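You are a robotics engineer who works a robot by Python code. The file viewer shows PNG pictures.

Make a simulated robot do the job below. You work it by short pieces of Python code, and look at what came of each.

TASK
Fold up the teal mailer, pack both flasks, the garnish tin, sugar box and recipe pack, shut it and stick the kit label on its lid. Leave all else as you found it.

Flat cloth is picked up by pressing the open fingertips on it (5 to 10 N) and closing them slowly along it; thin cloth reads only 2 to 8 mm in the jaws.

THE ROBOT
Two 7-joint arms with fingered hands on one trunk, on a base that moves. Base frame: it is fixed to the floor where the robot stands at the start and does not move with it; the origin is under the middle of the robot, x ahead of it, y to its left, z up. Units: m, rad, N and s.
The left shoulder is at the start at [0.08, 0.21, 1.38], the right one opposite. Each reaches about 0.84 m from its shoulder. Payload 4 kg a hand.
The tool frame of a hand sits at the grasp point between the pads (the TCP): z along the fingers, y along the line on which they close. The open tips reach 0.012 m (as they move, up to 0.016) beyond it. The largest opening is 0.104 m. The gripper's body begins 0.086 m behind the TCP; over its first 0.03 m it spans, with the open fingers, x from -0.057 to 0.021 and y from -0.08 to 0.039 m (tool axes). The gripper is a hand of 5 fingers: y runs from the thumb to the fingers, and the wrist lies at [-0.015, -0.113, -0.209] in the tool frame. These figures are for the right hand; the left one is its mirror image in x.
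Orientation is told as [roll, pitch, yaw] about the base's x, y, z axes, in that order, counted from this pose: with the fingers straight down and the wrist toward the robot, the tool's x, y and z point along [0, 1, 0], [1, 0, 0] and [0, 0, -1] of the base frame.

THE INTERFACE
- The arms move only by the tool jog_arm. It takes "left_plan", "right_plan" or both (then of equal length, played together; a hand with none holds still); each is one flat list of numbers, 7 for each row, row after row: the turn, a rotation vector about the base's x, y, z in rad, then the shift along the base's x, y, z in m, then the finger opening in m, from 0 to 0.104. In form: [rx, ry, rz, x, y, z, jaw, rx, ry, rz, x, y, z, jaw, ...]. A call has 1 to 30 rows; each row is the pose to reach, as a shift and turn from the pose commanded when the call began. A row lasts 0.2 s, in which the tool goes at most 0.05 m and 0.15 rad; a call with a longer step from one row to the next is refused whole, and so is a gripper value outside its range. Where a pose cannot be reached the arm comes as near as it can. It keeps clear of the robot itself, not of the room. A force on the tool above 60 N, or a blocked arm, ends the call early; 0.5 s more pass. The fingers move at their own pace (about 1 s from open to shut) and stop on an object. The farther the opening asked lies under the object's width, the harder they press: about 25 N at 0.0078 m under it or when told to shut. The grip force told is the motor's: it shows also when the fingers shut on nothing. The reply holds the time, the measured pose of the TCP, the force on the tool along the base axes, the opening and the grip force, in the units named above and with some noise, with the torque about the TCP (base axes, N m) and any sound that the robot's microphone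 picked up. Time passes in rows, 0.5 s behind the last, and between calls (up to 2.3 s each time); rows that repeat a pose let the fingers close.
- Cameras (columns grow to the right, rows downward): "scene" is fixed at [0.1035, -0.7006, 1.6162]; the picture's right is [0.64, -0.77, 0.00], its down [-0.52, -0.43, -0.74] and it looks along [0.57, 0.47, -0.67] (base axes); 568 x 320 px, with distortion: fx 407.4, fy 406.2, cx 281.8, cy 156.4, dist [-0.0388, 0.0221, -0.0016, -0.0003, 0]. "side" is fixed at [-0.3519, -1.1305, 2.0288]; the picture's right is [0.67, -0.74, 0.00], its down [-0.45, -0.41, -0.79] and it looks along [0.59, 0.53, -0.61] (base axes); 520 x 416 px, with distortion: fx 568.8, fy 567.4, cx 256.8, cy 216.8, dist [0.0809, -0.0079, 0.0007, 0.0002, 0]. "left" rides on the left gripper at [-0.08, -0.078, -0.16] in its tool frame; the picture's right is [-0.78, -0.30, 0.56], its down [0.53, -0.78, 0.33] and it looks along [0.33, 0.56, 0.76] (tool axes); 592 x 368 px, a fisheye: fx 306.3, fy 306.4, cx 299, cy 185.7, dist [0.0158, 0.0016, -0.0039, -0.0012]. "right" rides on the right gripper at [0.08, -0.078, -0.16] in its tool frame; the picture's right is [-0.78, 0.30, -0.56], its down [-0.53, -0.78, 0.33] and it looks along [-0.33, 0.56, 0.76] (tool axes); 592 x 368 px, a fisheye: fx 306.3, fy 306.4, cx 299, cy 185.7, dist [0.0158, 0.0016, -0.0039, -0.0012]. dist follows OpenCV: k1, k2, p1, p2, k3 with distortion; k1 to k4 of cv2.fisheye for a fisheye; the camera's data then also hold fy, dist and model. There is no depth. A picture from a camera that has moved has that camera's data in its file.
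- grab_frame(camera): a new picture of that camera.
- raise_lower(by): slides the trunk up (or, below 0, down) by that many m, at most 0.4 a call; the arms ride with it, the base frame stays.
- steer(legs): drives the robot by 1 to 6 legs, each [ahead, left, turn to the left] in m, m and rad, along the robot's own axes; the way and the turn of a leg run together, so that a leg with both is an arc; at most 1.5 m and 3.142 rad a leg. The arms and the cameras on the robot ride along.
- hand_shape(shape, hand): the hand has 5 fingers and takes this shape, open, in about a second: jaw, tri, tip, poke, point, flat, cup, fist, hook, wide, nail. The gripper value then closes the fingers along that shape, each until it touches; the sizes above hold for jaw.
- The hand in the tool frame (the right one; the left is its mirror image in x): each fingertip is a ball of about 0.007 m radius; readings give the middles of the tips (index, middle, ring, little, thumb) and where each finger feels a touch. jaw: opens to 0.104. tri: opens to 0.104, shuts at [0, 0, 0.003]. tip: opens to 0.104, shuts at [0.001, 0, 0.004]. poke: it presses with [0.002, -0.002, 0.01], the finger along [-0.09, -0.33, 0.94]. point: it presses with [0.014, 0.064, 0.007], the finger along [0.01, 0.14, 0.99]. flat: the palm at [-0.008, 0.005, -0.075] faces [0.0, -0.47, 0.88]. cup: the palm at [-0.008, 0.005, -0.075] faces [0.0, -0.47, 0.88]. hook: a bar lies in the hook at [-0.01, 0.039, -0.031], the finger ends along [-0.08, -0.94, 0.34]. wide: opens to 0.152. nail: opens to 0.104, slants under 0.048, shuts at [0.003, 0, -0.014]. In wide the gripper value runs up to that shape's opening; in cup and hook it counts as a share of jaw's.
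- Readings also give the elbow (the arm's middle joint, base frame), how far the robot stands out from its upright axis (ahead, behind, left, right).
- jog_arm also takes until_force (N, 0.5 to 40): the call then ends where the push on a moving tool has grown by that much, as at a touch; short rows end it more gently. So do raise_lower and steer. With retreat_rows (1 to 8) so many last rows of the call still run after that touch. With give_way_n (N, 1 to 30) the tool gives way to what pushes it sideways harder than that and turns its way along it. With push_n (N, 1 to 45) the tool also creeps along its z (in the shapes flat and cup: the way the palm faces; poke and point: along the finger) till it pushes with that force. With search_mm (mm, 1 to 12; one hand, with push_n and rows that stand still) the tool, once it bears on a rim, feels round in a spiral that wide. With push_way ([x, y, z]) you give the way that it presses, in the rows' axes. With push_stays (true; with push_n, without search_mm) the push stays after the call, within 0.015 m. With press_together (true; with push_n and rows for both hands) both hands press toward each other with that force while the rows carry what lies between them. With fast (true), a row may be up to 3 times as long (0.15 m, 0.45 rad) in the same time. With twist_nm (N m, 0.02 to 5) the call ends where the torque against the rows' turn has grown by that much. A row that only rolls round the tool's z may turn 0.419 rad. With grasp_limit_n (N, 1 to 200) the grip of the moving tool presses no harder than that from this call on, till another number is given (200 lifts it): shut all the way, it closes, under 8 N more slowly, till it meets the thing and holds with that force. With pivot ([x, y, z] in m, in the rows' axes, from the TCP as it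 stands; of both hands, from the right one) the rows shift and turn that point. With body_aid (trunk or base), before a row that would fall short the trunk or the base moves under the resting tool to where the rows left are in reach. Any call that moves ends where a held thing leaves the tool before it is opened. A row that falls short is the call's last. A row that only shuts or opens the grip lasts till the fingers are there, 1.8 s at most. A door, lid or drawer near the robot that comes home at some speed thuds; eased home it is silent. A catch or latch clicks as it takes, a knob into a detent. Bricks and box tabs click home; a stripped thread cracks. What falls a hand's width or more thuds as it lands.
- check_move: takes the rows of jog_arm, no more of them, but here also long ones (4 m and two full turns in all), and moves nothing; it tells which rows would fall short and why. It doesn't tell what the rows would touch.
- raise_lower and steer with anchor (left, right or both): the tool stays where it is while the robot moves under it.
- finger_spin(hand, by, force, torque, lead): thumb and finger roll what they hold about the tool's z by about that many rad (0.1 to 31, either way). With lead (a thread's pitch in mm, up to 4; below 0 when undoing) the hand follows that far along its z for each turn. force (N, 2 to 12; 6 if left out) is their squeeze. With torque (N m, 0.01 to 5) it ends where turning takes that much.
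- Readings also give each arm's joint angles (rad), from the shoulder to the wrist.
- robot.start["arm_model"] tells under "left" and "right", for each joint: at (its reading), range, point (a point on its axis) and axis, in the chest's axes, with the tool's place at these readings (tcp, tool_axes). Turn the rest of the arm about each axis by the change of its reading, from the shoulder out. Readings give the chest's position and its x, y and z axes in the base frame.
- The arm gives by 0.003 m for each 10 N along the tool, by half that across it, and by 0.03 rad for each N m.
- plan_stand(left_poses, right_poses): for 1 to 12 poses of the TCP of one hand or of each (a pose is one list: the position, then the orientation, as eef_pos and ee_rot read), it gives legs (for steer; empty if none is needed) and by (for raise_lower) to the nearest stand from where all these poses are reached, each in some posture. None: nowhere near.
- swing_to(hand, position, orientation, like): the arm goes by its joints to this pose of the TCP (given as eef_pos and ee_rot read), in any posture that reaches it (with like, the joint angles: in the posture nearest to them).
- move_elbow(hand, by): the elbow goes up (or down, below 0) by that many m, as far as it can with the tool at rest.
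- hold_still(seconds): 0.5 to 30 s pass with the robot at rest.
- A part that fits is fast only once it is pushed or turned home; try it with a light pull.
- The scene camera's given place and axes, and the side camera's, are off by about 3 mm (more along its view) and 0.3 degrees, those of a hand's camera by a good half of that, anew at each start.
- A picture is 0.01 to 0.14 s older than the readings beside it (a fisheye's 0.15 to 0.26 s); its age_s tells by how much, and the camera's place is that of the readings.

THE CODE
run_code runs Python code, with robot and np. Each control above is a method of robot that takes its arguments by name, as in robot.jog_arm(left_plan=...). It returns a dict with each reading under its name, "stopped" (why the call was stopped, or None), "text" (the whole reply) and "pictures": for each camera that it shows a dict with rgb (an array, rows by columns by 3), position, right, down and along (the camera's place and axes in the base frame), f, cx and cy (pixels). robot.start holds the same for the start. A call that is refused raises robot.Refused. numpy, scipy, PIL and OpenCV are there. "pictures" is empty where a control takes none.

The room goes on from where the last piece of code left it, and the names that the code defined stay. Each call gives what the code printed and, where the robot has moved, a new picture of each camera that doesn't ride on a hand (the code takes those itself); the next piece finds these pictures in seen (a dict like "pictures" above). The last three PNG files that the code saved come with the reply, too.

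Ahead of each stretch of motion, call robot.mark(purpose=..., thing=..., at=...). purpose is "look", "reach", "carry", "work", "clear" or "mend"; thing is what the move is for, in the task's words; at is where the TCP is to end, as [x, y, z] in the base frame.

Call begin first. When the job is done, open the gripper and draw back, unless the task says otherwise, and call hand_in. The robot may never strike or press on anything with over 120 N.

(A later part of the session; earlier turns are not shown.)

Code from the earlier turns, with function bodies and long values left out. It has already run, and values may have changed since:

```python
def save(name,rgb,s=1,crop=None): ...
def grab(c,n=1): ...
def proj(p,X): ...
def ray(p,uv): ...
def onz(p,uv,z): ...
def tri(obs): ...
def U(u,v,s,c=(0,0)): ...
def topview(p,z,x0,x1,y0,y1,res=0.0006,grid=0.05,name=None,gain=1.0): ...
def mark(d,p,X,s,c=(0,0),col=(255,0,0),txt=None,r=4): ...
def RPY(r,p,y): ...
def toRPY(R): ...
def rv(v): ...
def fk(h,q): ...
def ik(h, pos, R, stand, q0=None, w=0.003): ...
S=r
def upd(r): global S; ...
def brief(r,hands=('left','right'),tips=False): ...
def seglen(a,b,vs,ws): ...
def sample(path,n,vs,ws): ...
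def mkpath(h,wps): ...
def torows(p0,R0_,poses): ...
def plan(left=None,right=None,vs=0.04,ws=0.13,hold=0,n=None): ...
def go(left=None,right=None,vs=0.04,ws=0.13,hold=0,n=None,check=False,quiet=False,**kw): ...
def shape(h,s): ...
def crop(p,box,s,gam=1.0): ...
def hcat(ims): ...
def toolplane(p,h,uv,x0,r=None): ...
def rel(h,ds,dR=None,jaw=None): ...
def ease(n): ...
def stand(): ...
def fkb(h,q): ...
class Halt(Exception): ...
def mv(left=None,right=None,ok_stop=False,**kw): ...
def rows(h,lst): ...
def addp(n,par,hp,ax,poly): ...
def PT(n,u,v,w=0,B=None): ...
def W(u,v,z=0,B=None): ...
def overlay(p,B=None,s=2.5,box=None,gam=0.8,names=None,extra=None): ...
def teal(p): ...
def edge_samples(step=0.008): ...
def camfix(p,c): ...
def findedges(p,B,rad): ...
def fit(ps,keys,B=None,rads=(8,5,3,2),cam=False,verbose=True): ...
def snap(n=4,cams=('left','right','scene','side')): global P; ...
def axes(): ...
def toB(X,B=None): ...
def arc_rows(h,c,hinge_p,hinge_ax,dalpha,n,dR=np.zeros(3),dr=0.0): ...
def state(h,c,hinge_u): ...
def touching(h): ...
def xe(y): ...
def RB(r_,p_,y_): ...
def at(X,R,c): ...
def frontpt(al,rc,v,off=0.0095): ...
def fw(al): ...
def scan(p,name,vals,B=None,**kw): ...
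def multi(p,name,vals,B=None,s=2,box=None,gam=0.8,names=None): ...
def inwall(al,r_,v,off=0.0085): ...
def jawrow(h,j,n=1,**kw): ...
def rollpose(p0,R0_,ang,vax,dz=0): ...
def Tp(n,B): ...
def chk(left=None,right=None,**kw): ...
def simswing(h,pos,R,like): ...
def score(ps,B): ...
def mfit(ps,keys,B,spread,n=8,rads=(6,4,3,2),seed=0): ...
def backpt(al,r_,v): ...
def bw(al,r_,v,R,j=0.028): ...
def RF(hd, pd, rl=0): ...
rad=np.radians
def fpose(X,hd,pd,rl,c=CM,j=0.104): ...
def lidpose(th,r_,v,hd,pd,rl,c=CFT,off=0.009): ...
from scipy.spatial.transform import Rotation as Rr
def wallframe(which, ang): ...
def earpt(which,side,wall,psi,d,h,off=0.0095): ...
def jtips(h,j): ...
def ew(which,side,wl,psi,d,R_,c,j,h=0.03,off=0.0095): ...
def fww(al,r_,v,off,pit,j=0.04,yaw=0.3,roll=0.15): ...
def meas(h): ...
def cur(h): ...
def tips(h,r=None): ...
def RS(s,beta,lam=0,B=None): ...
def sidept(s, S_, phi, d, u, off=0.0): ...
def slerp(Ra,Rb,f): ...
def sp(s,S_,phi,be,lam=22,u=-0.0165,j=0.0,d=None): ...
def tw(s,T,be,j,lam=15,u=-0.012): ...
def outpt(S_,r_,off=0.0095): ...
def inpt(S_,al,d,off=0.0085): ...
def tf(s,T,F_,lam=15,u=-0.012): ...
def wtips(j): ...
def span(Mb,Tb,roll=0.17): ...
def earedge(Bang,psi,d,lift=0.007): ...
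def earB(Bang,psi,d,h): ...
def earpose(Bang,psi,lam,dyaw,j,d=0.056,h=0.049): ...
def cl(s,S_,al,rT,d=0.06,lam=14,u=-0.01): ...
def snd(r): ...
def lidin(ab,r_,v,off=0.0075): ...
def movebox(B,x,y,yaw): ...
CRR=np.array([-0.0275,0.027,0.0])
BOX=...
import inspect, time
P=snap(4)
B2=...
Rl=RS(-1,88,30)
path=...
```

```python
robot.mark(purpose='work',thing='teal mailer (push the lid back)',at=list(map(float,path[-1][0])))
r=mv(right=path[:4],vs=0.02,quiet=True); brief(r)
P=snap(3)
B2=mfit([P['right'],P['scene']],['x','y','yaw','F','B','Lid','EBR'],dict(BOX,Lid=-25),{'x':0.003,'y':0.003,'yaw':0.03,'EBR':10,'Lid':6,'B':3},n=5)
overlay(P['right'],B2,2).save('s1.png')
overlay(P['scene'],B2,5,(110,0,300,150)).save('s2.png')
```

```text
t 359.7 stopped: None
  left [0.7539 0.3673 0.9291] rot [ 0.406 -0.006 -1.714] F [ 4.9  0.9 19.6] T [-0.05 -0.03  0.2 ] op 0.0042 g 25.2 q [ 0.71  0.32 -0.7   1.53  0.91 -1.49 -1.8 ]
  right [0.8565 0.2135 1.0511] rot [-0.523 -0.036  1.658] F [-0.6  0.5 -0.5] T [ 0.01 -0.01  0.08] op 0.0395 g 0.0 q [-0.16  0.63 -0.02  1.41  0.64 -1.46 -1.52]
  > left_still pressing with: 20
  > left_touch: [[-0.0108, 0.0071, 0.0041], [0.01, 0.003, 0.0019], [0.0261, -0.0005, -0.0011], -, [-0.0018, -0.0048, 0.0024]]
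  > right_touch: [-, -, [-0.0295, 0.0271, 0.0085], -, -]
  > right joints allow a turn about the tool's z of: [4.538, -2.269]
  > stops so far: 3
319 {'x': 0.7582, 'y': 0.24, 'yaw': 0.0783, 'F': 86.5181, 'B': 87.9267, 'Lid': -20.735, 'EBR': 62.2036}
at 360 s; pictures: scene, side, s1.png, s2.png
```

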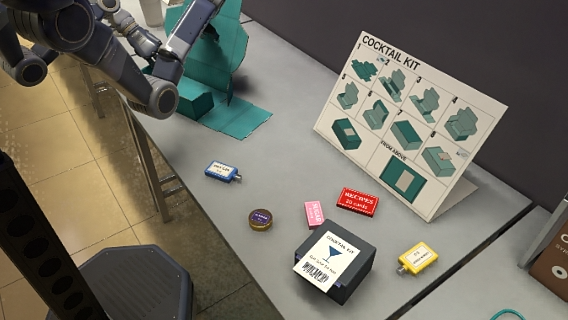

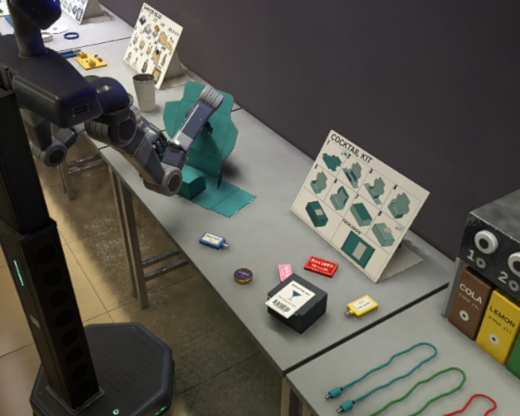

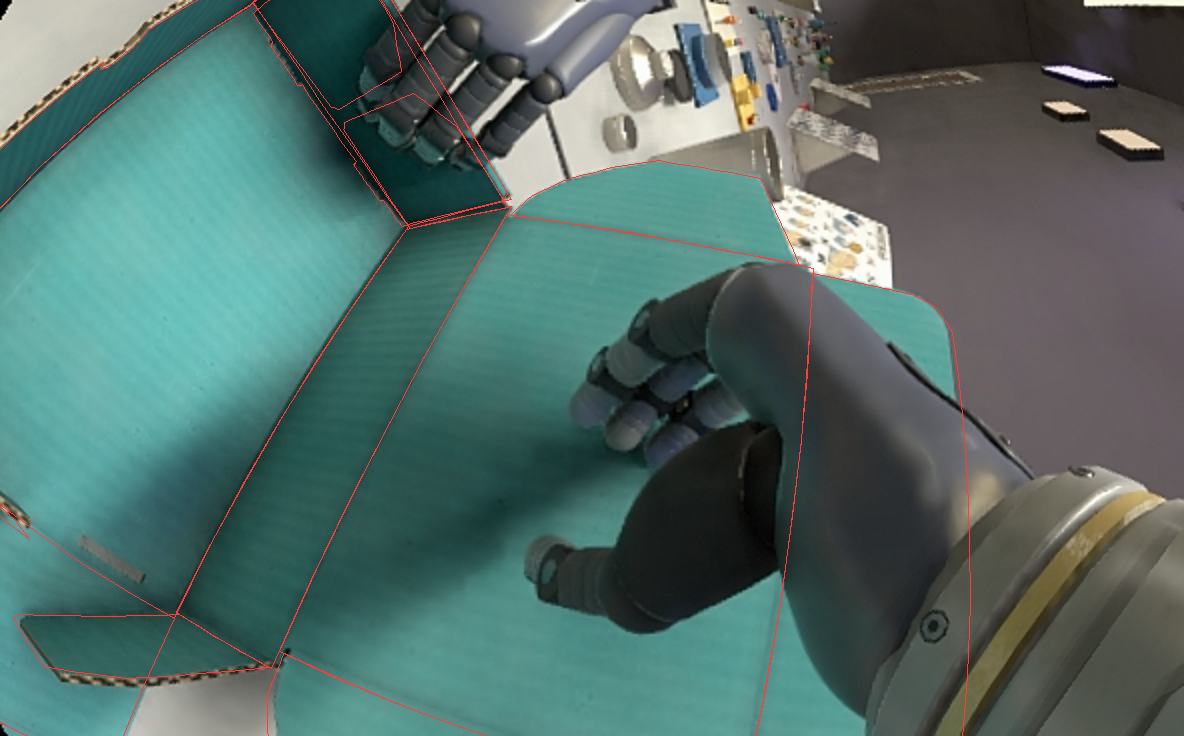

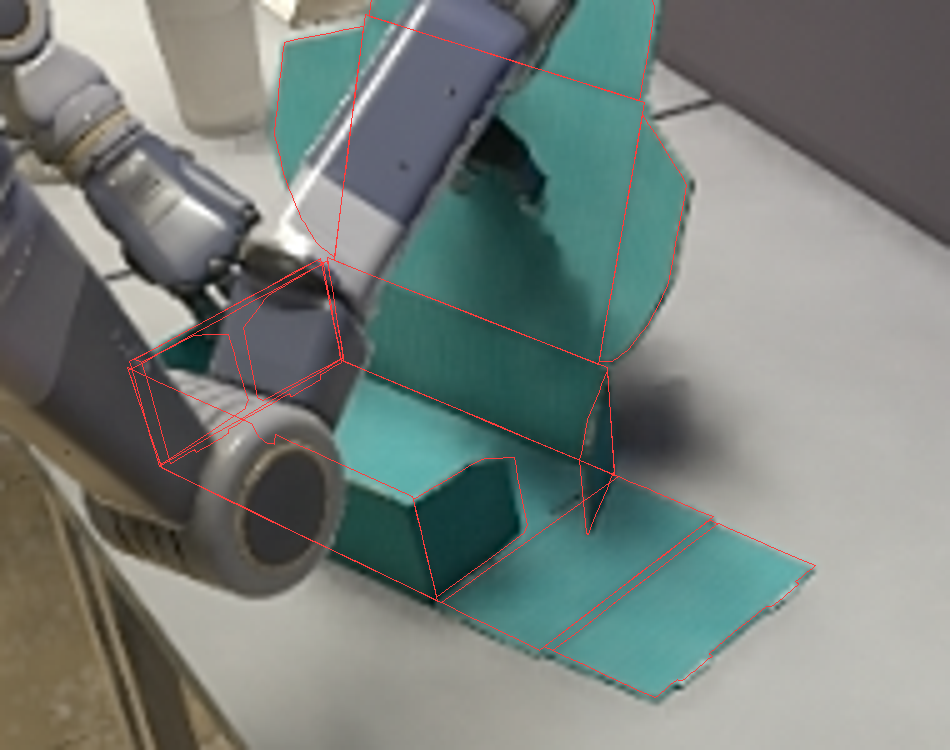

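```python
BOX.update(x=0.756,y=0.240,yaw=0.082,B=88.5)
Re=RS(-1,62,36); je=0.09; cT=np.array([0,-(je/2+0.008),0.003])
pl=[(at(lidin(ab,0.112,-0.005,0.0075),Rl,CRR),Rl,0.04) for ab in (48,32)]
pb=[(W(0.06,-0.05,0.165),slerp(Rl,Re,0.4),0.06),(at(W(0.04,-0.165,0.115),Re,cT),Re,je),ew('B',-1,89,58,0.052,Re,cT,je,h=0.05,off=0.022)]
pe=[ew('B',-1,89,ps,0.052,Re,cT,je,h=0.05) for ps in (70,90,110,130,150,168)]
print(chk(right=pl+pb+pe,vs=0.03))
r=mv(right=pl,vs=0.025,quiet=True); brief(r,('right',))
robot.mark(purpose='reach',thing='teal mailer (back right ear)',at=list(map(float,pb[-1][0])))
r=mv(right=pb,vs=0.035,quiet=True); brief(r,tips=True)
P=snap(3)
B2=mfit([P['right'],P['scene']],['x','y','yaw','F','B','Lid','EBR','EFR'],dict(BOX,Lid=-28),{'x':0.003,'y':0.003,'yaw':0.03,'EBR':10,'Lid':8,'B':3},n=5)
overlay(P['right'],B2,2).save('s1.png')
overlay(P['scene'],B2,5,(110,0,300,150)).save('s2.png')
```

```text
14 rows: every row is in reach
True
t 360.8 stopped: None
  right [0.9041 0.2231 1.0117] rot [-0.522 -0.034  1.655] F [-3.   0.   2.5] T [-0.06  0.01 -0.08] op 0.04 g 0.1 q [-0.16  0.72 -0.02  1.11  0.66 -1.3  -1.64]
  > left_still pressing with: 20
  > left_touch: [[-0.0105, 0.0072, 0.0034], [0.0104, 0.0029, 0.002], [0.0253, -0.0008, -0.002], -, [-0.0027, -0.0037, 0.0018]]
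  > right_touch: [-, -, -, -, [0.006, -0.031, 0.0125]]
  > right joints allow a turn about the tool's z of: [4.189, -1.92]
  > stops so far: 3
t 363.2 stopped: None
  left [0.7539 0.3672 0.929 ] rot [ 0.404 -0.004 -1.713] F [ 2.7  0.4 20.2] T [-0.03 -0.01  0.21] op 0.0045 g 24.7 q [ 0.71  0.32 -0.7   1.53  0.91 -1.49 -1.8 ]
    tips [[-0.0097, 0.0107, 0.0045], [0.0106, 0.0074, 0.0036], [0.0266, 0.0047, -0.0009], [0.0429, 0.0035, -0.0117], [-0.0029, -0.0088, 0.0016]]
  right [0.8146 0.1208 0.9594] rot [-0.633 -0.49   1.654] F [0.  0.3 0.4] T [-0.03  0.01  0.01] op 0.0895 g 0.0 q [ 0.05  0.29  0.25  1.29  1.21 -1.43 -2.11]
    tips [[0.0063, 0.0517, 0.004], [-0.0129, 0.0526, 0.0034], [-0.0281, 0.0539, 0.0002], [-0.0417, 0.0511, -0.0157], [0.0001, -0.053, 0.0033]]
  > left_still pressing with: 20
  > left_touch: [[-0.0117, 0.0065, 0.0047], [0.0095, 0.0037, 0.0014], [0.0256, 0.0003, -0.0019], -, [-0.0019, -0.0039, 0.0026]]
  > right joints allow a turn about the tool's z of: [1.222, -4.189]
  > stops so far: 3
452 {'x': 0.7537, 'y': 0.2399, 'yaw': 0.0809, 'F': 76.6642, 'B': 90.029, 'Lid': -33.8373, 'EBR': 60.5128, 'EFR': 82.4407}
at 363 s; pictures: scene, side, s1.png, s2.png
```

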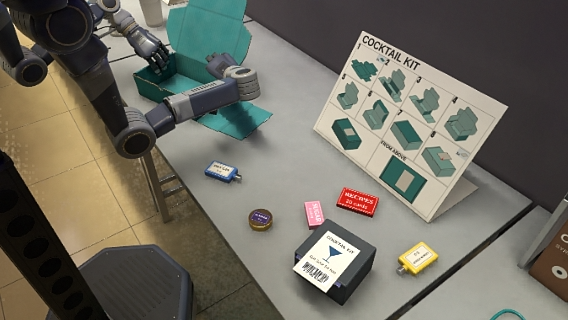

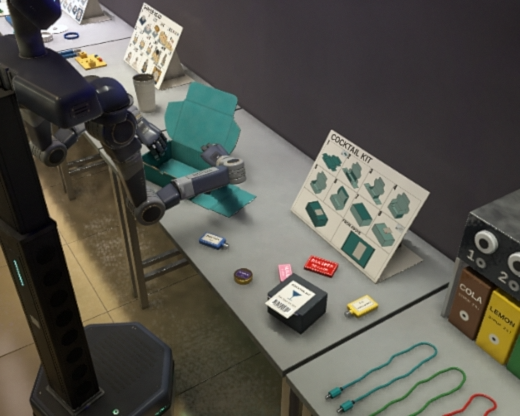

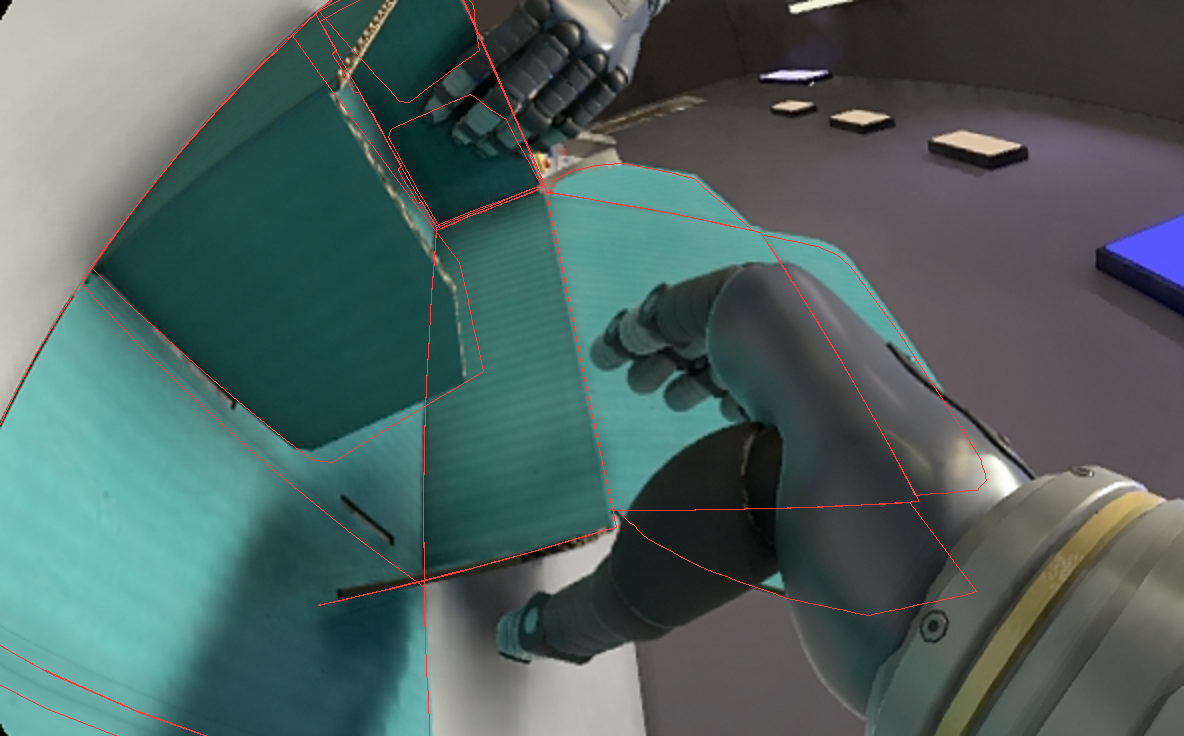

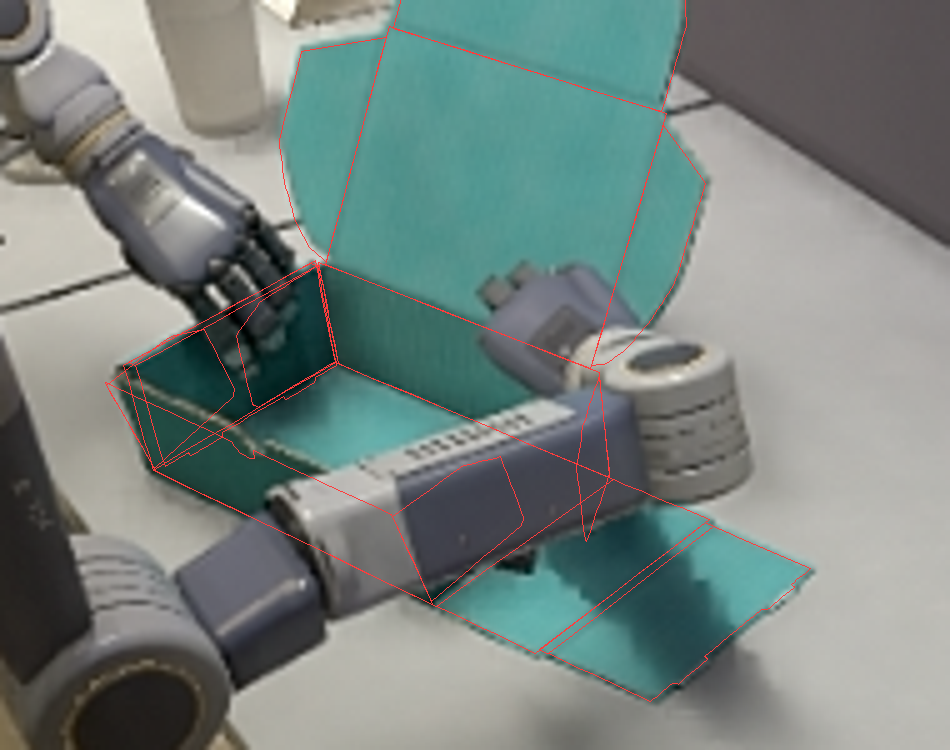

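```python
BOX.update(x=0.7537,y=0.2399,yaw=0.081,B=90,Lid=-34,F=87)
pe=[ew('B',-1,90,ps,0.052,Re,cT,je,h=0.05) for ps in (70,90,110,130,150,168)]
robot.mark(purpose='work',thing='teal mailer (fold the back right ear in)',at=list(map(float,pe[-1][0])))
r=mv(right=pe,vs=0.018,quiet=True); brief(r,tips=True)
P=snap(3)
B2=mfit([P['right'],P['scene']],['x','y','yaw','B','Lid','EBR'],dict(BOX,EBR=165),{'x':0.003,'y':0.003,'yaw':0.03,'EBR':6,'Lid':5,'B':3},n=4)
overlay(P['right'],B2,2).save('s1.png')
overlay(P['left'],B2,2).save('s2.png')
```

```text
t 365.0 stopped: None
  left [0.7539 0.3672 0.929 ] rot [ 0.404 -0.006 -1.715] F [ 3.7  0.1 20.1] T [-0.05 -0.04  0.17] op 0.0045 g 25.0 q [ 0.71  0.32 -0.7   1.53  0.91 -1.5  -1.8 ]
    tips [[-0.0097, 0.0107, 0.0045], [0.0106, 0.0074, 0.0036], [0.0266, 0.0047, -0.0009], [0.0429, 0.0035, -0.0117], [-0.0029, -0.0088, 0.0016]]
  right [0.8157 0.2181 0.9592] rot [-0.629 -0.488  1.651] F [ 0.4 -0.2 -0.5] T [-0.03  0.02 -0.03] op 0.0892 g 0.1 q [-0.14  0.26  0.14  1.32  1.21 -1.16 -2.  ]
    tips [[0.0063, 0.0517, 0.004], [-0.0129, 0.0526, 0.0034], [-0.0281, 0.0539, 0.0002], [-0.0431, 0.0508, -0.0156], [0.0015, -0.0515, 0.0028]]
  > left_still pressing with: 20
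  > left_touch: [[-0.0112, 0.0073, 0.0034], [0.0104, 0.0027, 0.002], [0.026, -0.0001, -0.0021], -, [-0.0016, -0.0038, 0.0018]]
  > right_touch: [-, -, -, -, [-0.0034, -0.0522, 0.0093]]
  > right joints allow a turn about the tool's z of: [1.047, -4.363]
  > stops so far: 3
406 {'x': 0.7548, 'y': 0.2411, 'yaw': 0.073, 'B': 89.2448, 'Lid': -32.014, 'EBR': 153.1931}
at 365 s; pictures: scene, side, s1.png, s2.png
```

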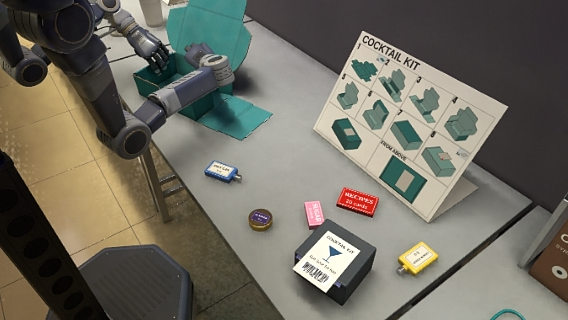

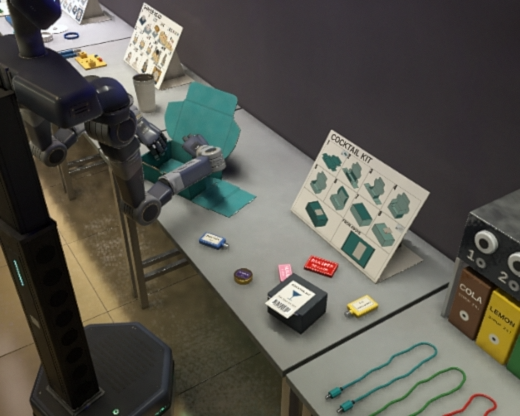

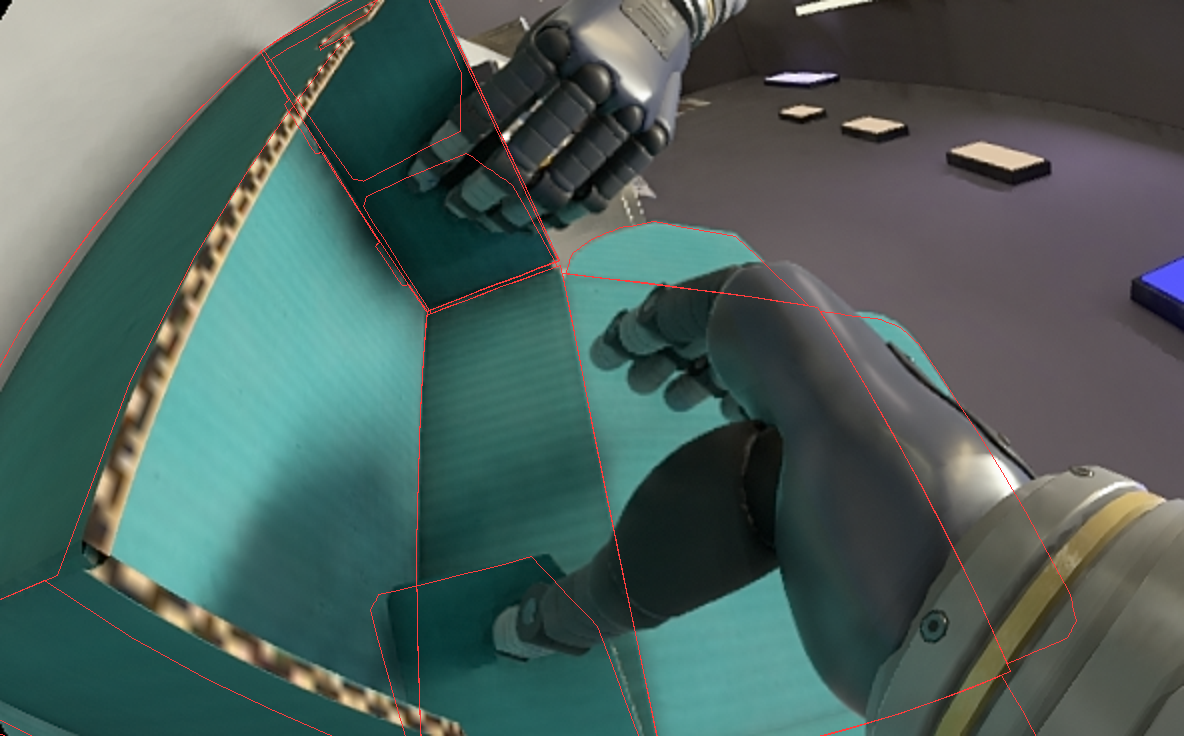

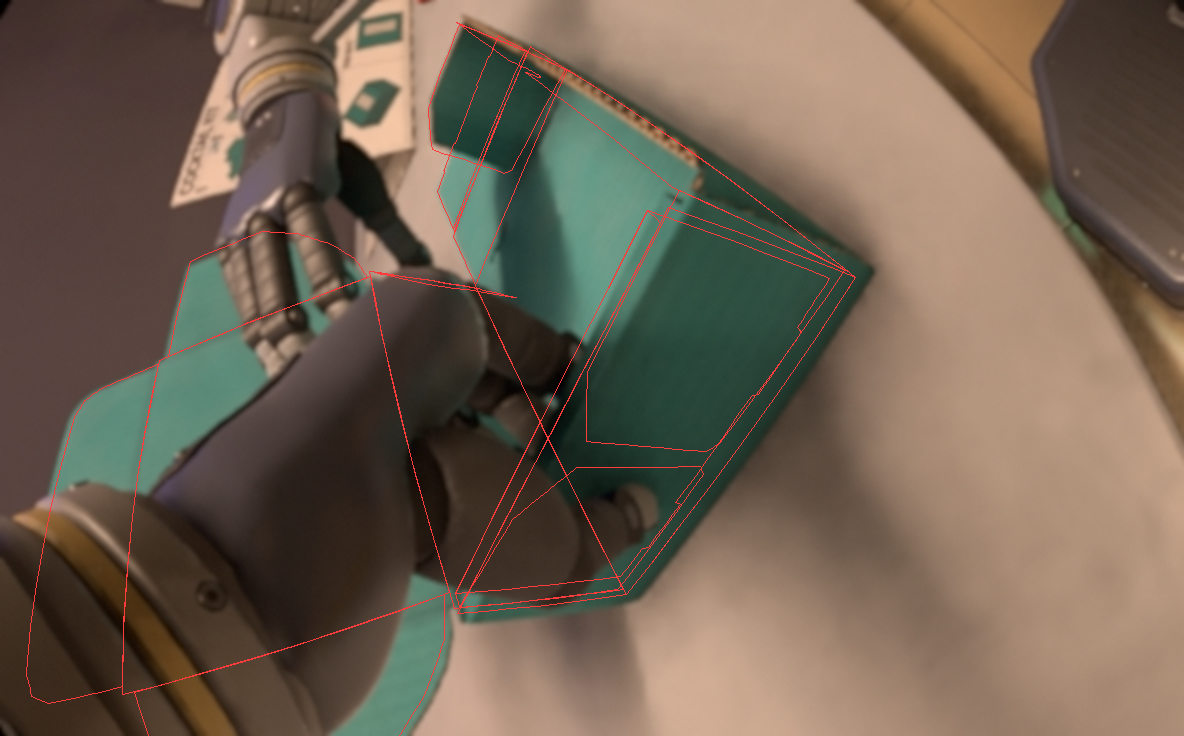

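```python
BOX.update(x=0.7545,y=0.2405,yaw=0.077)
def thumb(X,R_,j): return (at(X,R_,np.array([0,-(j/2+0.008),0.003])),R_,j)
R48=RS(-1,48,22)
pe=[ew('B',-1,90,ps,0.052,Re,cT,je,h=0.05) for ps in (175,150,125,100,70)]
pw=[thumb(W(0.015,-0.21,0.06),slerp(Re,R48,0.4),0.08),thumb(W(-0.018,-0.30,0.035),R48,0.07),thumb(W(-0.018,-0.313,0.012),R48,0.07)]
print(chk(right=pe+pw,vs=0.03))
r=mv(right=pe[:1],vs=0.01,quiet=True,hold=1); brief(r,('right',))
robot.mark(purpose='reach',thing='teal mailer (free edge of the right side wall)',at=list(map(float,pw[-1][0])))
r=mv(right=pe[1:]+pw,vs=0.03,quiet=True); brief(r,tips=True)
P=snap(3)
B2=mfit([P['right'],P['scene']],['x','y','yaw','F','B','Lid','EBR','EFR'],dict(BOX,EBR=90),{'x':0.003,'y':0.003,'yaw':0.03,'EBR':8,'Lid':5,'B':3},n=5)
overlay(P['right'],B2,2).save('s1.png')
overlay(P['scene'],B2,5,(110,0,300,150)).save('s2.png')
```

```text
11 rows: every row is in reach
True
t 365.6 stopped: None
  right [0.8195 0.2197 0.9612] rot [-0.63  -0.487  1.653] F [-1.1  0.7  0.3] T [ 0.03  0.03 -0.04] op 0.0893 g 0.0 q [-0.14  0.28  0.14  1.3   1.21 -1.15 -2.  ]
  > left_still pressing with: 20
  > left_touch: [[-0.0106, 0.007, 0.0044], [0.0101, 0.0022, 0.0025], [0.0263, 0.0001, -0.0024], -, [-0.0016, -0.004, 0.0016]]
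  > right_touch: [-, -, -, -, [-0.0047, -0.0576, 0.0102]]
  > right joints allow a turn about the tool's z of: [1.047, -4.363]
  > stops so far: 3
t 368.1 stopped: None
  left [0.7538 0.3671 0.9289] rot [ 0.404 -0.004 -1.713] F [ 3.9  0.7 19.4] T [-0.03 -0.03  0.23] op 0.0045 g 24.8 q [ 0.72  0.32 -0.7   1.53  0.91 -1.5  -1.8 ]
    tips [[-0.0108, 0.0107, 0.0045], [0.0106, 0.0074, 0.0036], [0.0266, 0.0047, -0.0009], [0.0429, 0.0035, -0.0117], [-0.0029, -0.0088, 0.0016]]
  right [ 0.7571 -0.0423  0.9264] rot [-0.382 -0.736  1.65 ] F [ 0.5 -0.2  0.4] T [ 0.01  0.02 -0.01] op 0.0721 g 0.1 q [ 0.57  0.62  0.29  0.61  1.06 -1.99 -2.31]
    tips [[0.0061, 0.0423, 0.0039], [-0.0107, 0.0418, 0.0034], [-0.0268, 0.043, 0.0002], [-0.042, 0.0428, -0.0131], [0.0008, -0.0421, 0.0025]]
  > left_still pressing with: 20
  > left_touch: [[-0.0107, 0.007, 0.0035], [0.0103, 0.0029, 0.0018], [0.0266, 0.0002, -0.0018], -, [-0.0015, -0.0047, 0.0025]]
  > right joints allow a turn about the tool's z of: [3.84, -0.873]
  > stops so far: 3
368 {'x': 0.7478, 'y': 0.2349, 'yaw': 0.0878, 'F': 87.224, 'B': 85.4402, 'Lid': -26.6656, 'EBR': 80.743, 'EFR': 89.4321}
at 368 s; pictures: scene, side, s1.png, s2.png
```

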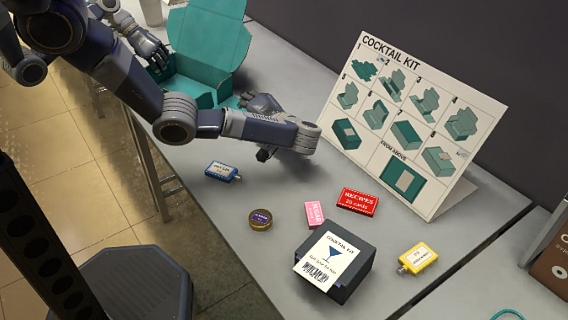

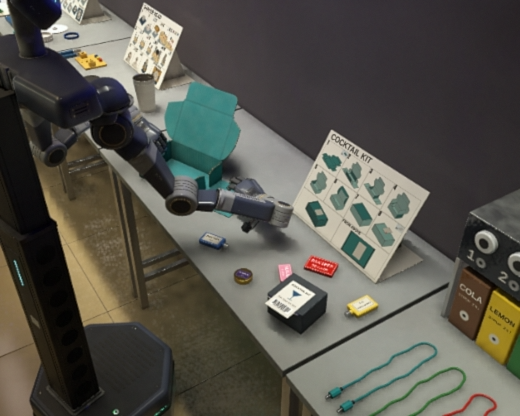

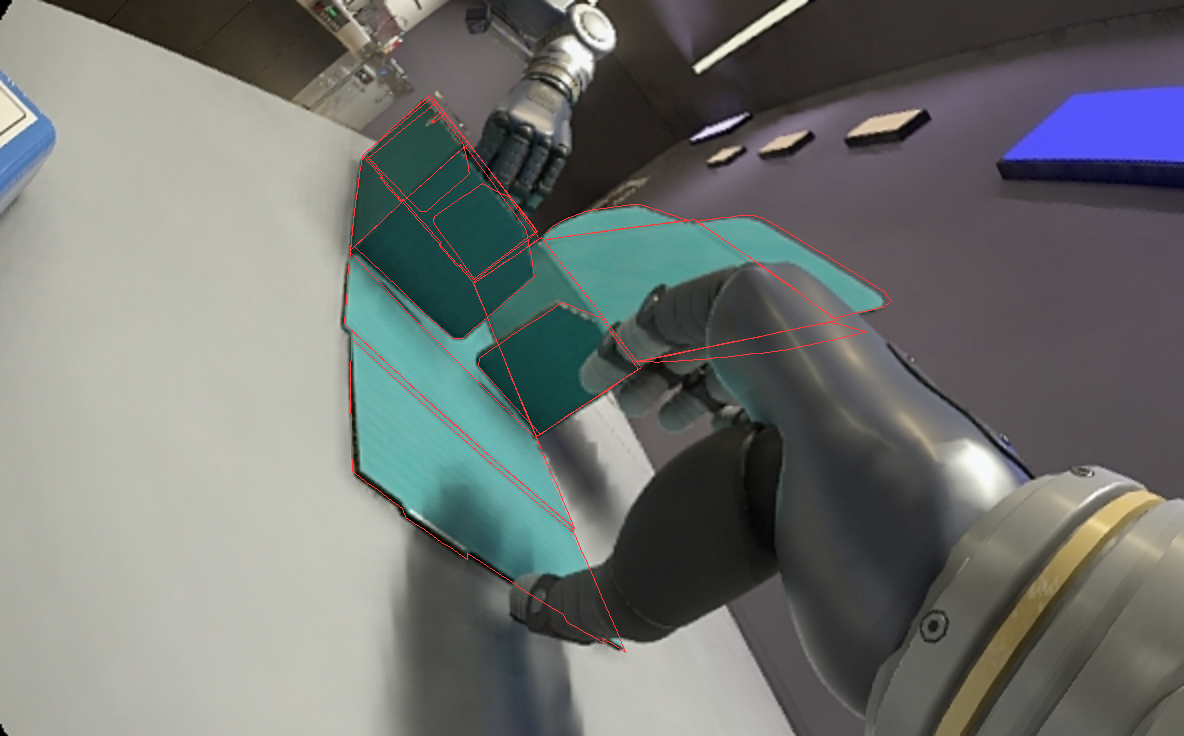

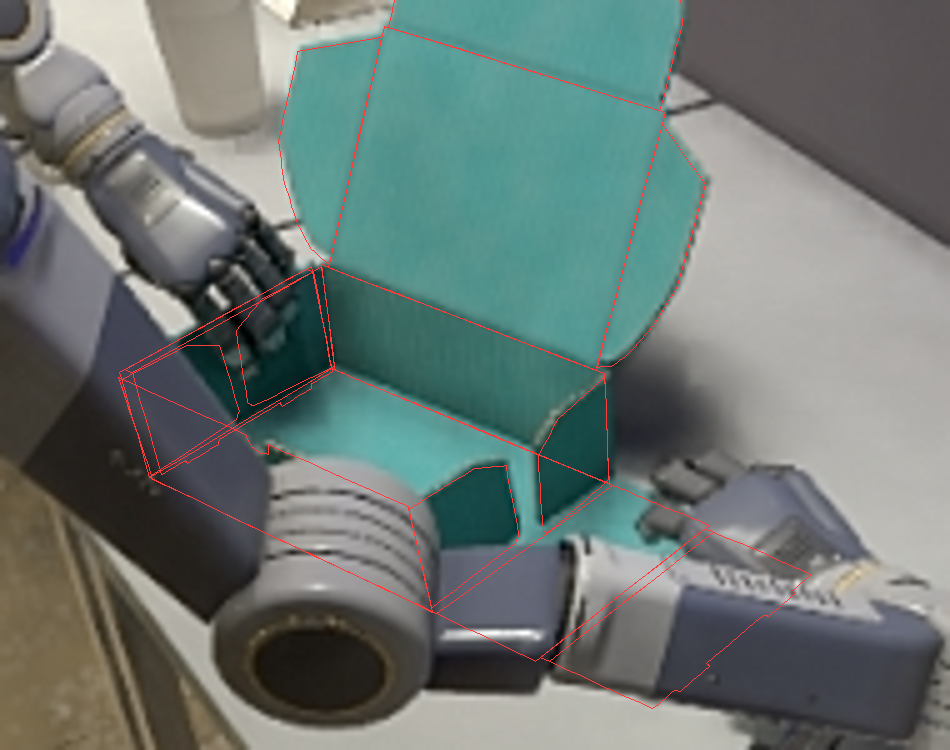

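```python
BOX.update(x=0.753,y=0.239,yaw=0.080,EBR=87,EFR=88,Lid=-32,B=89)
ex,ey,ez=axes()
def tiltrows(th,extra,n):
    p,_=meas('left'); piv=W(0.015,0.127,-0.003); rows=[]
    for k in range(1,n+1):
        Rk=Rr.from_rotvec(-ex*rad(th)*k/n).as_matrix()
        rows+= list(-ex*rad(th+extra)*k/n)+list((Rk-np.eye(3))@(p-piv))+[0.0]
    return [float(x) for x in rows]
robot.mark(purpose='work',thing='teal mailer (tip it to raise the right side panel)',at=list(map(float,meas('left')[0]+0.006*ey)))
r=upd(robot.jog_arm(left_plan=tiltrows(7,3,5),push_n=20,push_way=[0,0,-1],push_stays=True)); brief(r,tips=True)
P=snap(3)
overlay(P['right'],BOX,2).save('s1.png')
overlay(P['scene'],BOX,5,(110,0,300,150)).save('s2.png')
```

```text
t 369.5 stopped: None
  left [0.7533 0.3711 0.9294] rot [ 0.443 -0.171 -1.723] F [ 5.1 -0.8 17.4] T [0.   0.   0.12] op 0.0049 g 25.0 q [ 0.77  0.3  -0.64  1.45  1.08 -1.52 -1.93]
    tips [[-0.0108, 0.0107, 0.0045], [0.0115, 0.0077, 0.0027], [0.0286, 0.006, -0.0015], [0.0436, 0.0047, -0.0121], [-0.003, -0.0078, 0.0031]]
  right [ 0.7573 -0.0424  0.9262] rot [-0.38  -0.736  1.65 ] F [-0.2 -0.9  0.1] T [-0.01  0.04  0.02] op 0.0721 g 0.1 q [ 0.57  0.62  0.29  0.62  1.06 -1.99 -2.31]
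    tips [[0.0061, 0.0423, 0.0039], [-0.0107, 0.0418, 0.0034], [-0.0268, 0.043, 0.0002], [-0.042, 0.0428, -0.0131], [0.0008, -0.0421, 0.0025]]
  > left_still pressing with: 20
  > left_touch: [[-0.0107, 0.0068, 0.004], [0.01, 0.0039, 0.0018], [0.0273, 0.0006, -0.0019], [0.0418, 0.0015, -0.0124], [-0.002, -0.004, 0.001]]
  > left joints allow a turn about the tool's z of: [3.665, -2.618]
  > stops so far: 3
at 369 s; pictures: scene, side, s1.png, s2.png
```

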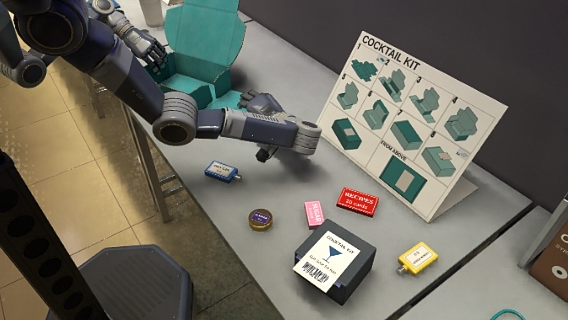

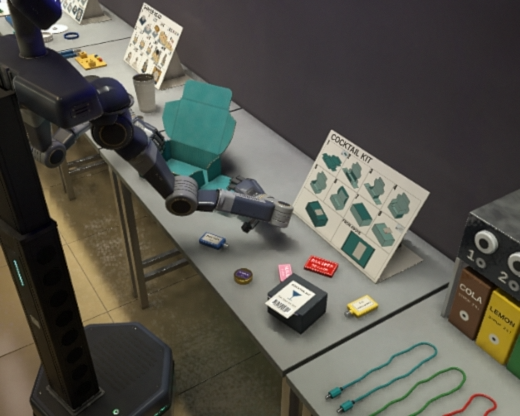

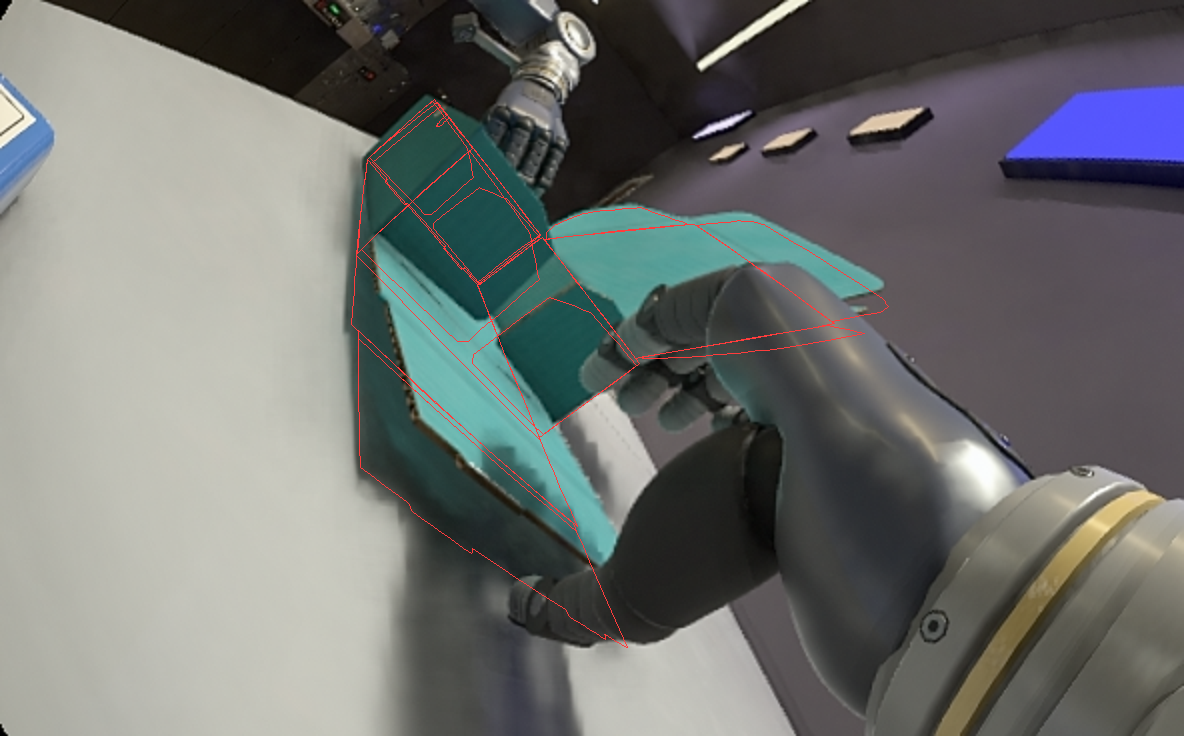

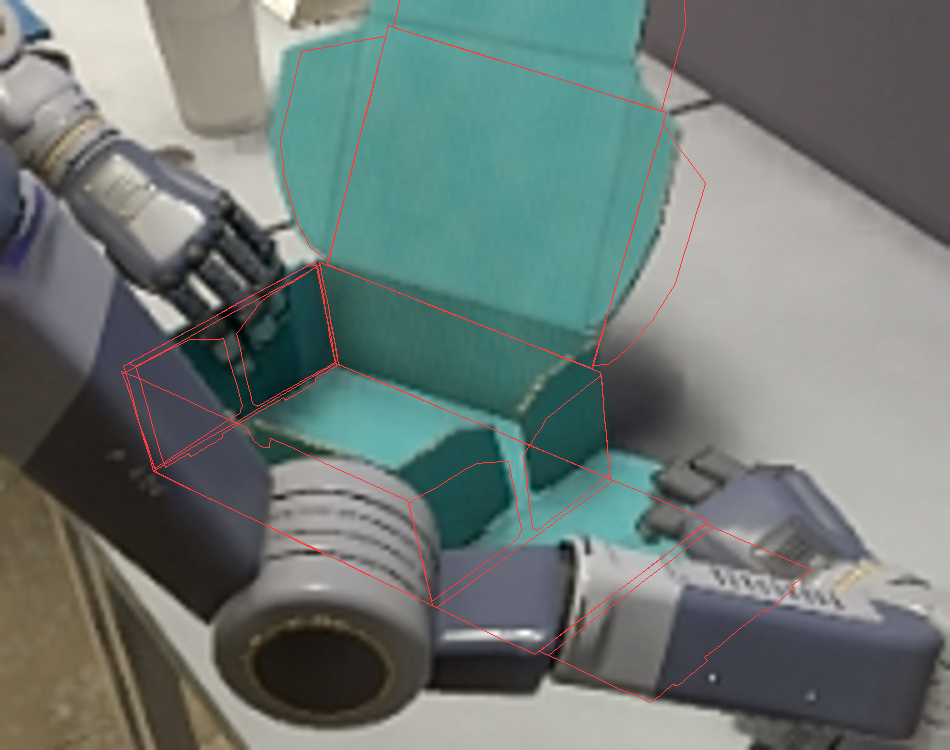

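```python
ray=globals()['ray']
for uv,u_ in (((207.5,210),-0.078),((299,282),0.078)):
    d=ray(P['right'],[uv])[0]; o=P['right']['position']
    t=(u_-toB(o)[0])/(d@ex); print(np.round(toB(o+t*d),4))
    t=(-0.286-toB(o)[1])/(d@ey); print('  ',np.round(toB(o+t*d),4))
pt=[thumb(W(-0.018,-0.285,0.010),R48,0.07),thumb(W(-0.018,-0.268,0.013),R48,0.066),thumb(W(-0.018,-0.263,0.028),R48,0.06)]
robot.mark(purpose='work',thing='teal mailer (thumb under the right side panel)',at=list(map(float,pt[-1][0])))
r=mv(right=pt,vs=0.015,quiet=True); brief(r,tips=True)
P=snap(3)
overlay(P['right'],BOX,2).save('s1.png')
```

```text
[-0.078  -0.2881  0.0229]
   [-0.0768 -0.286   0.022 ]
[ 0.078  -0.2343  0.003 ]
   [ 0.0136 -0.286   0.0236]
t 370.7 stopped: None
  left [0.7528 0.3725 0.9286] rot [ 0.442 -0.171 -1.721] F [ 3.9  1.9 19.5] T [-0.06  0.02  0.12] op 0.005 g 24.8 q [ 0.77  0.31 -0.64  1.45  1.08 -1.52 -1.93]
    tips [[-0.0108, 0.0107, 0.0045], [0.0115, 0.0077, 0.0027], [0.0286, 0.006, -0.0015], [0.0436, 0.0047, -0.0121], [-0.003, -0.0078, 0.0031]]
  right [0.7511 0.0003 0.9373] rot [-0.379 -0.735  1.648] F [ 0.7  0.6 -0.4] T [ 0.02 -0.01 -0.01] op 0.0598 g 0.0 q [ 0.43  0.49  0.32  0.86  1.15 -1.96 -2.18]
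    tips [[0.0067, 0.0367, 0.004], [-0.0124, 0.0368, 0.0035], [-0.0274, 0.0371, 0.0006], [-0.0419, 0.0392, -0.0119], [-0.0002, -0.0388, 0.0031]]
  > left_still pressing with: 20
  > left_touch: [[-0.0112, 0.0074, 0.0046], [0.01, 0.0043, 0.0017], [0.0265, 0.0005, -0.0011], [0.0419, -0.0003, -0.0132], [-0.002, -0.004, 0.002]]
  > right_touch: [-, -, -, -, [0.001, -0.0353, -0.0361]]
  > right joints allow a turn about the tool's z of: [3.84, -1.047]
  > stops so far: 3
at 371 s; pictures: scene, side, s1.png
```

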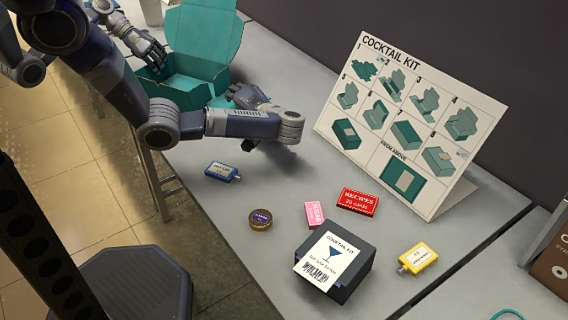

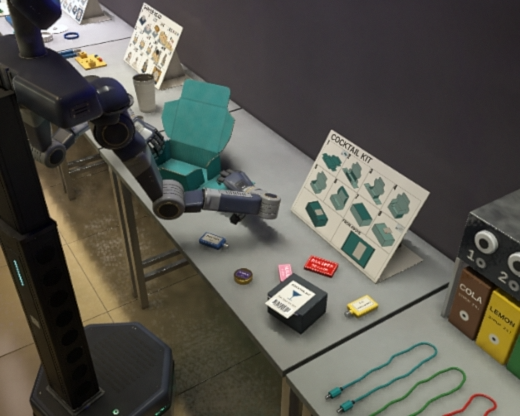

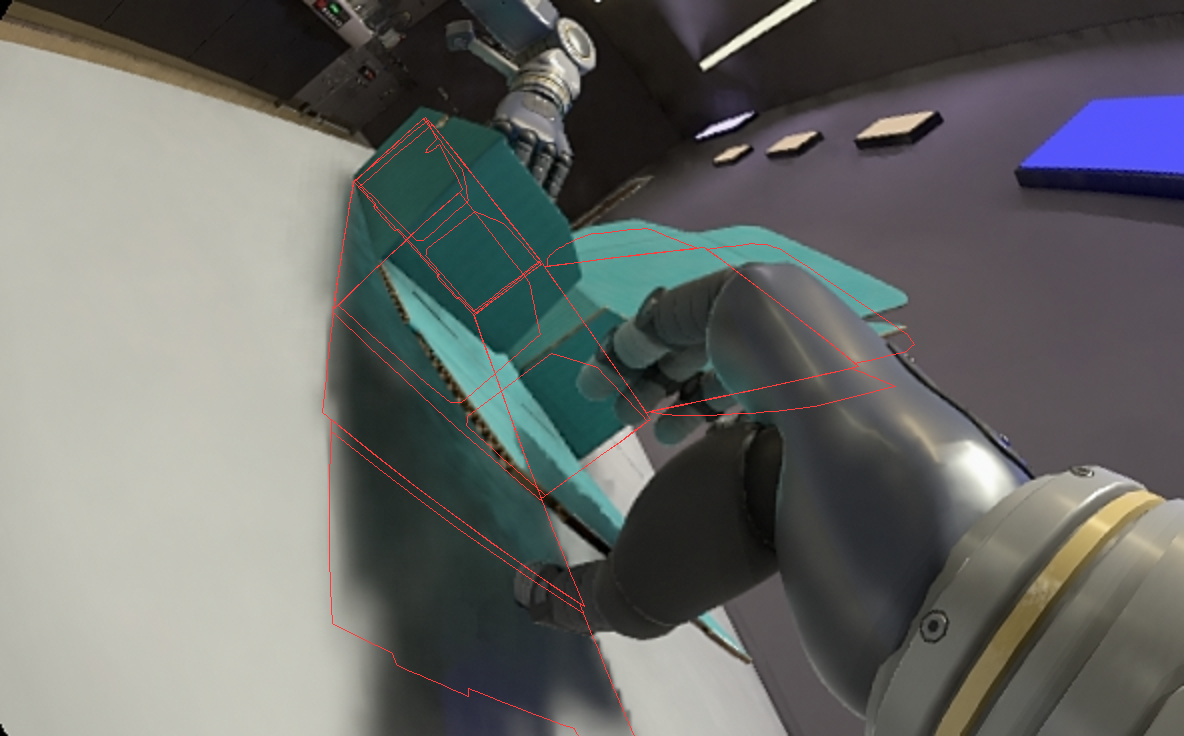

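```python
pL,RL=meas('left')
Rh=RS(1,90,12)
pp=[(pL+np.array([0,0,0.001]),RL,0.035),(pL+np.array([-0.01,0.005,0.03]),slerp(RL,Rh,0.2),0.06),(W(0.0,0.125,0.115),slerp(RL,Rh,0.6),0.08),(W(0.0,0.055,0.115),Rh,0.08),(W(0.0,0.045,0.045),Rh,0.08)]
print(chk(left=pp,vs=0.03))
robot.mark(purpose='reach',thing='teal mailer (hold its floor down)',at=list(map(float,W(0,0.045,0.01))))
r=mv(left=pp[:1],n=3,quiet=True); brief(r)
r=mv(left=pp[1:],vs=0.03,quiet=True); brief(r,tips=True)
P=snap(3)
overlay(P['right'],BOX,2).save('s1.png')
overlay(P['scene'],BOX,5,(110,0,300,150)).save('s2.png')
overlay(P['left'],BOX,2).save('s3.png')
```

```text
8 rows: every row is in reach
True
t 371.8 stopped: None
  left [0.7512 0.3723 0.9249] rot [ 0.429 -0.171 -1.72 ] F [-0.5  0.4 -0.3] T [-0.02 -0.01  0.  ] op 0.0306 g 0.0 q [ 0.77  0.3  -0.64  1.45  1.08 -1.52 -1.93]
  right [0.7516 0.0005 0.9374] rot [-0.379 -0.737  1.648] F [-0.6 -0.3 -0.2] T [0.03 0.   0.03] op 0.0619 g 0.1 q [ 0.43  0.49  0.32  0.86  1.15 -1.97 -2.18]
  > right_touch: [-, -, -, -, [0.0011, -0.0347, -0.0347]]
  > left joints allow a turn about the tool's z of: [3.665, -2.618]
  > stops so far: 3
t 374.4 stopped: None
  left [0.7484 0.2836 0.9289] rot [ 0.206 -0.001 -1.494] F [-0.4  0.3 -0.2] T [-0.02 -0.01  0.01] op 0.0808 g 0.1 q [ 0.46  0.36 -0.74  1.53  0.78 -1.38 -1.25]
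    tips [[-0.0057, 0.0467, 0.0045], [0.0112, 0.0473, 0.0039], [0.028, 0.048, -0.0001], [0.0417, 0.0475, -0.014], [0.0014, -0.0479, 0.0033]]
  right [ 0.7541 -0.0002  0.9372] rot [-0.379 -0.737  1.648] F [ 0.2  0.1 -0.3] T [0.01 0.03 0.  ] op 0.0611 g 0.1 q [ 0.44  0.49  0.32  0.86  1.15 -1.97 -2.18]
    tips [[0.0067, 0.0367, 0.004], [-0.0107, 0.0372, 0.0045], [-0.0274, 0.0371, 0.0006], [-0.0419, 0.0392, -0.0119], [0.0001, -0.0381, 0.0027]]
  > right_touch: [-, -, -, -, [0.0007, -0.0349, -0.0318]]
  > left joints allow a turn about the tool's z of: [2.618, -2.967]
  > stops so far: 3
at 374 s; pictures: scene, side, s1.png, s2.png, s3.png
```

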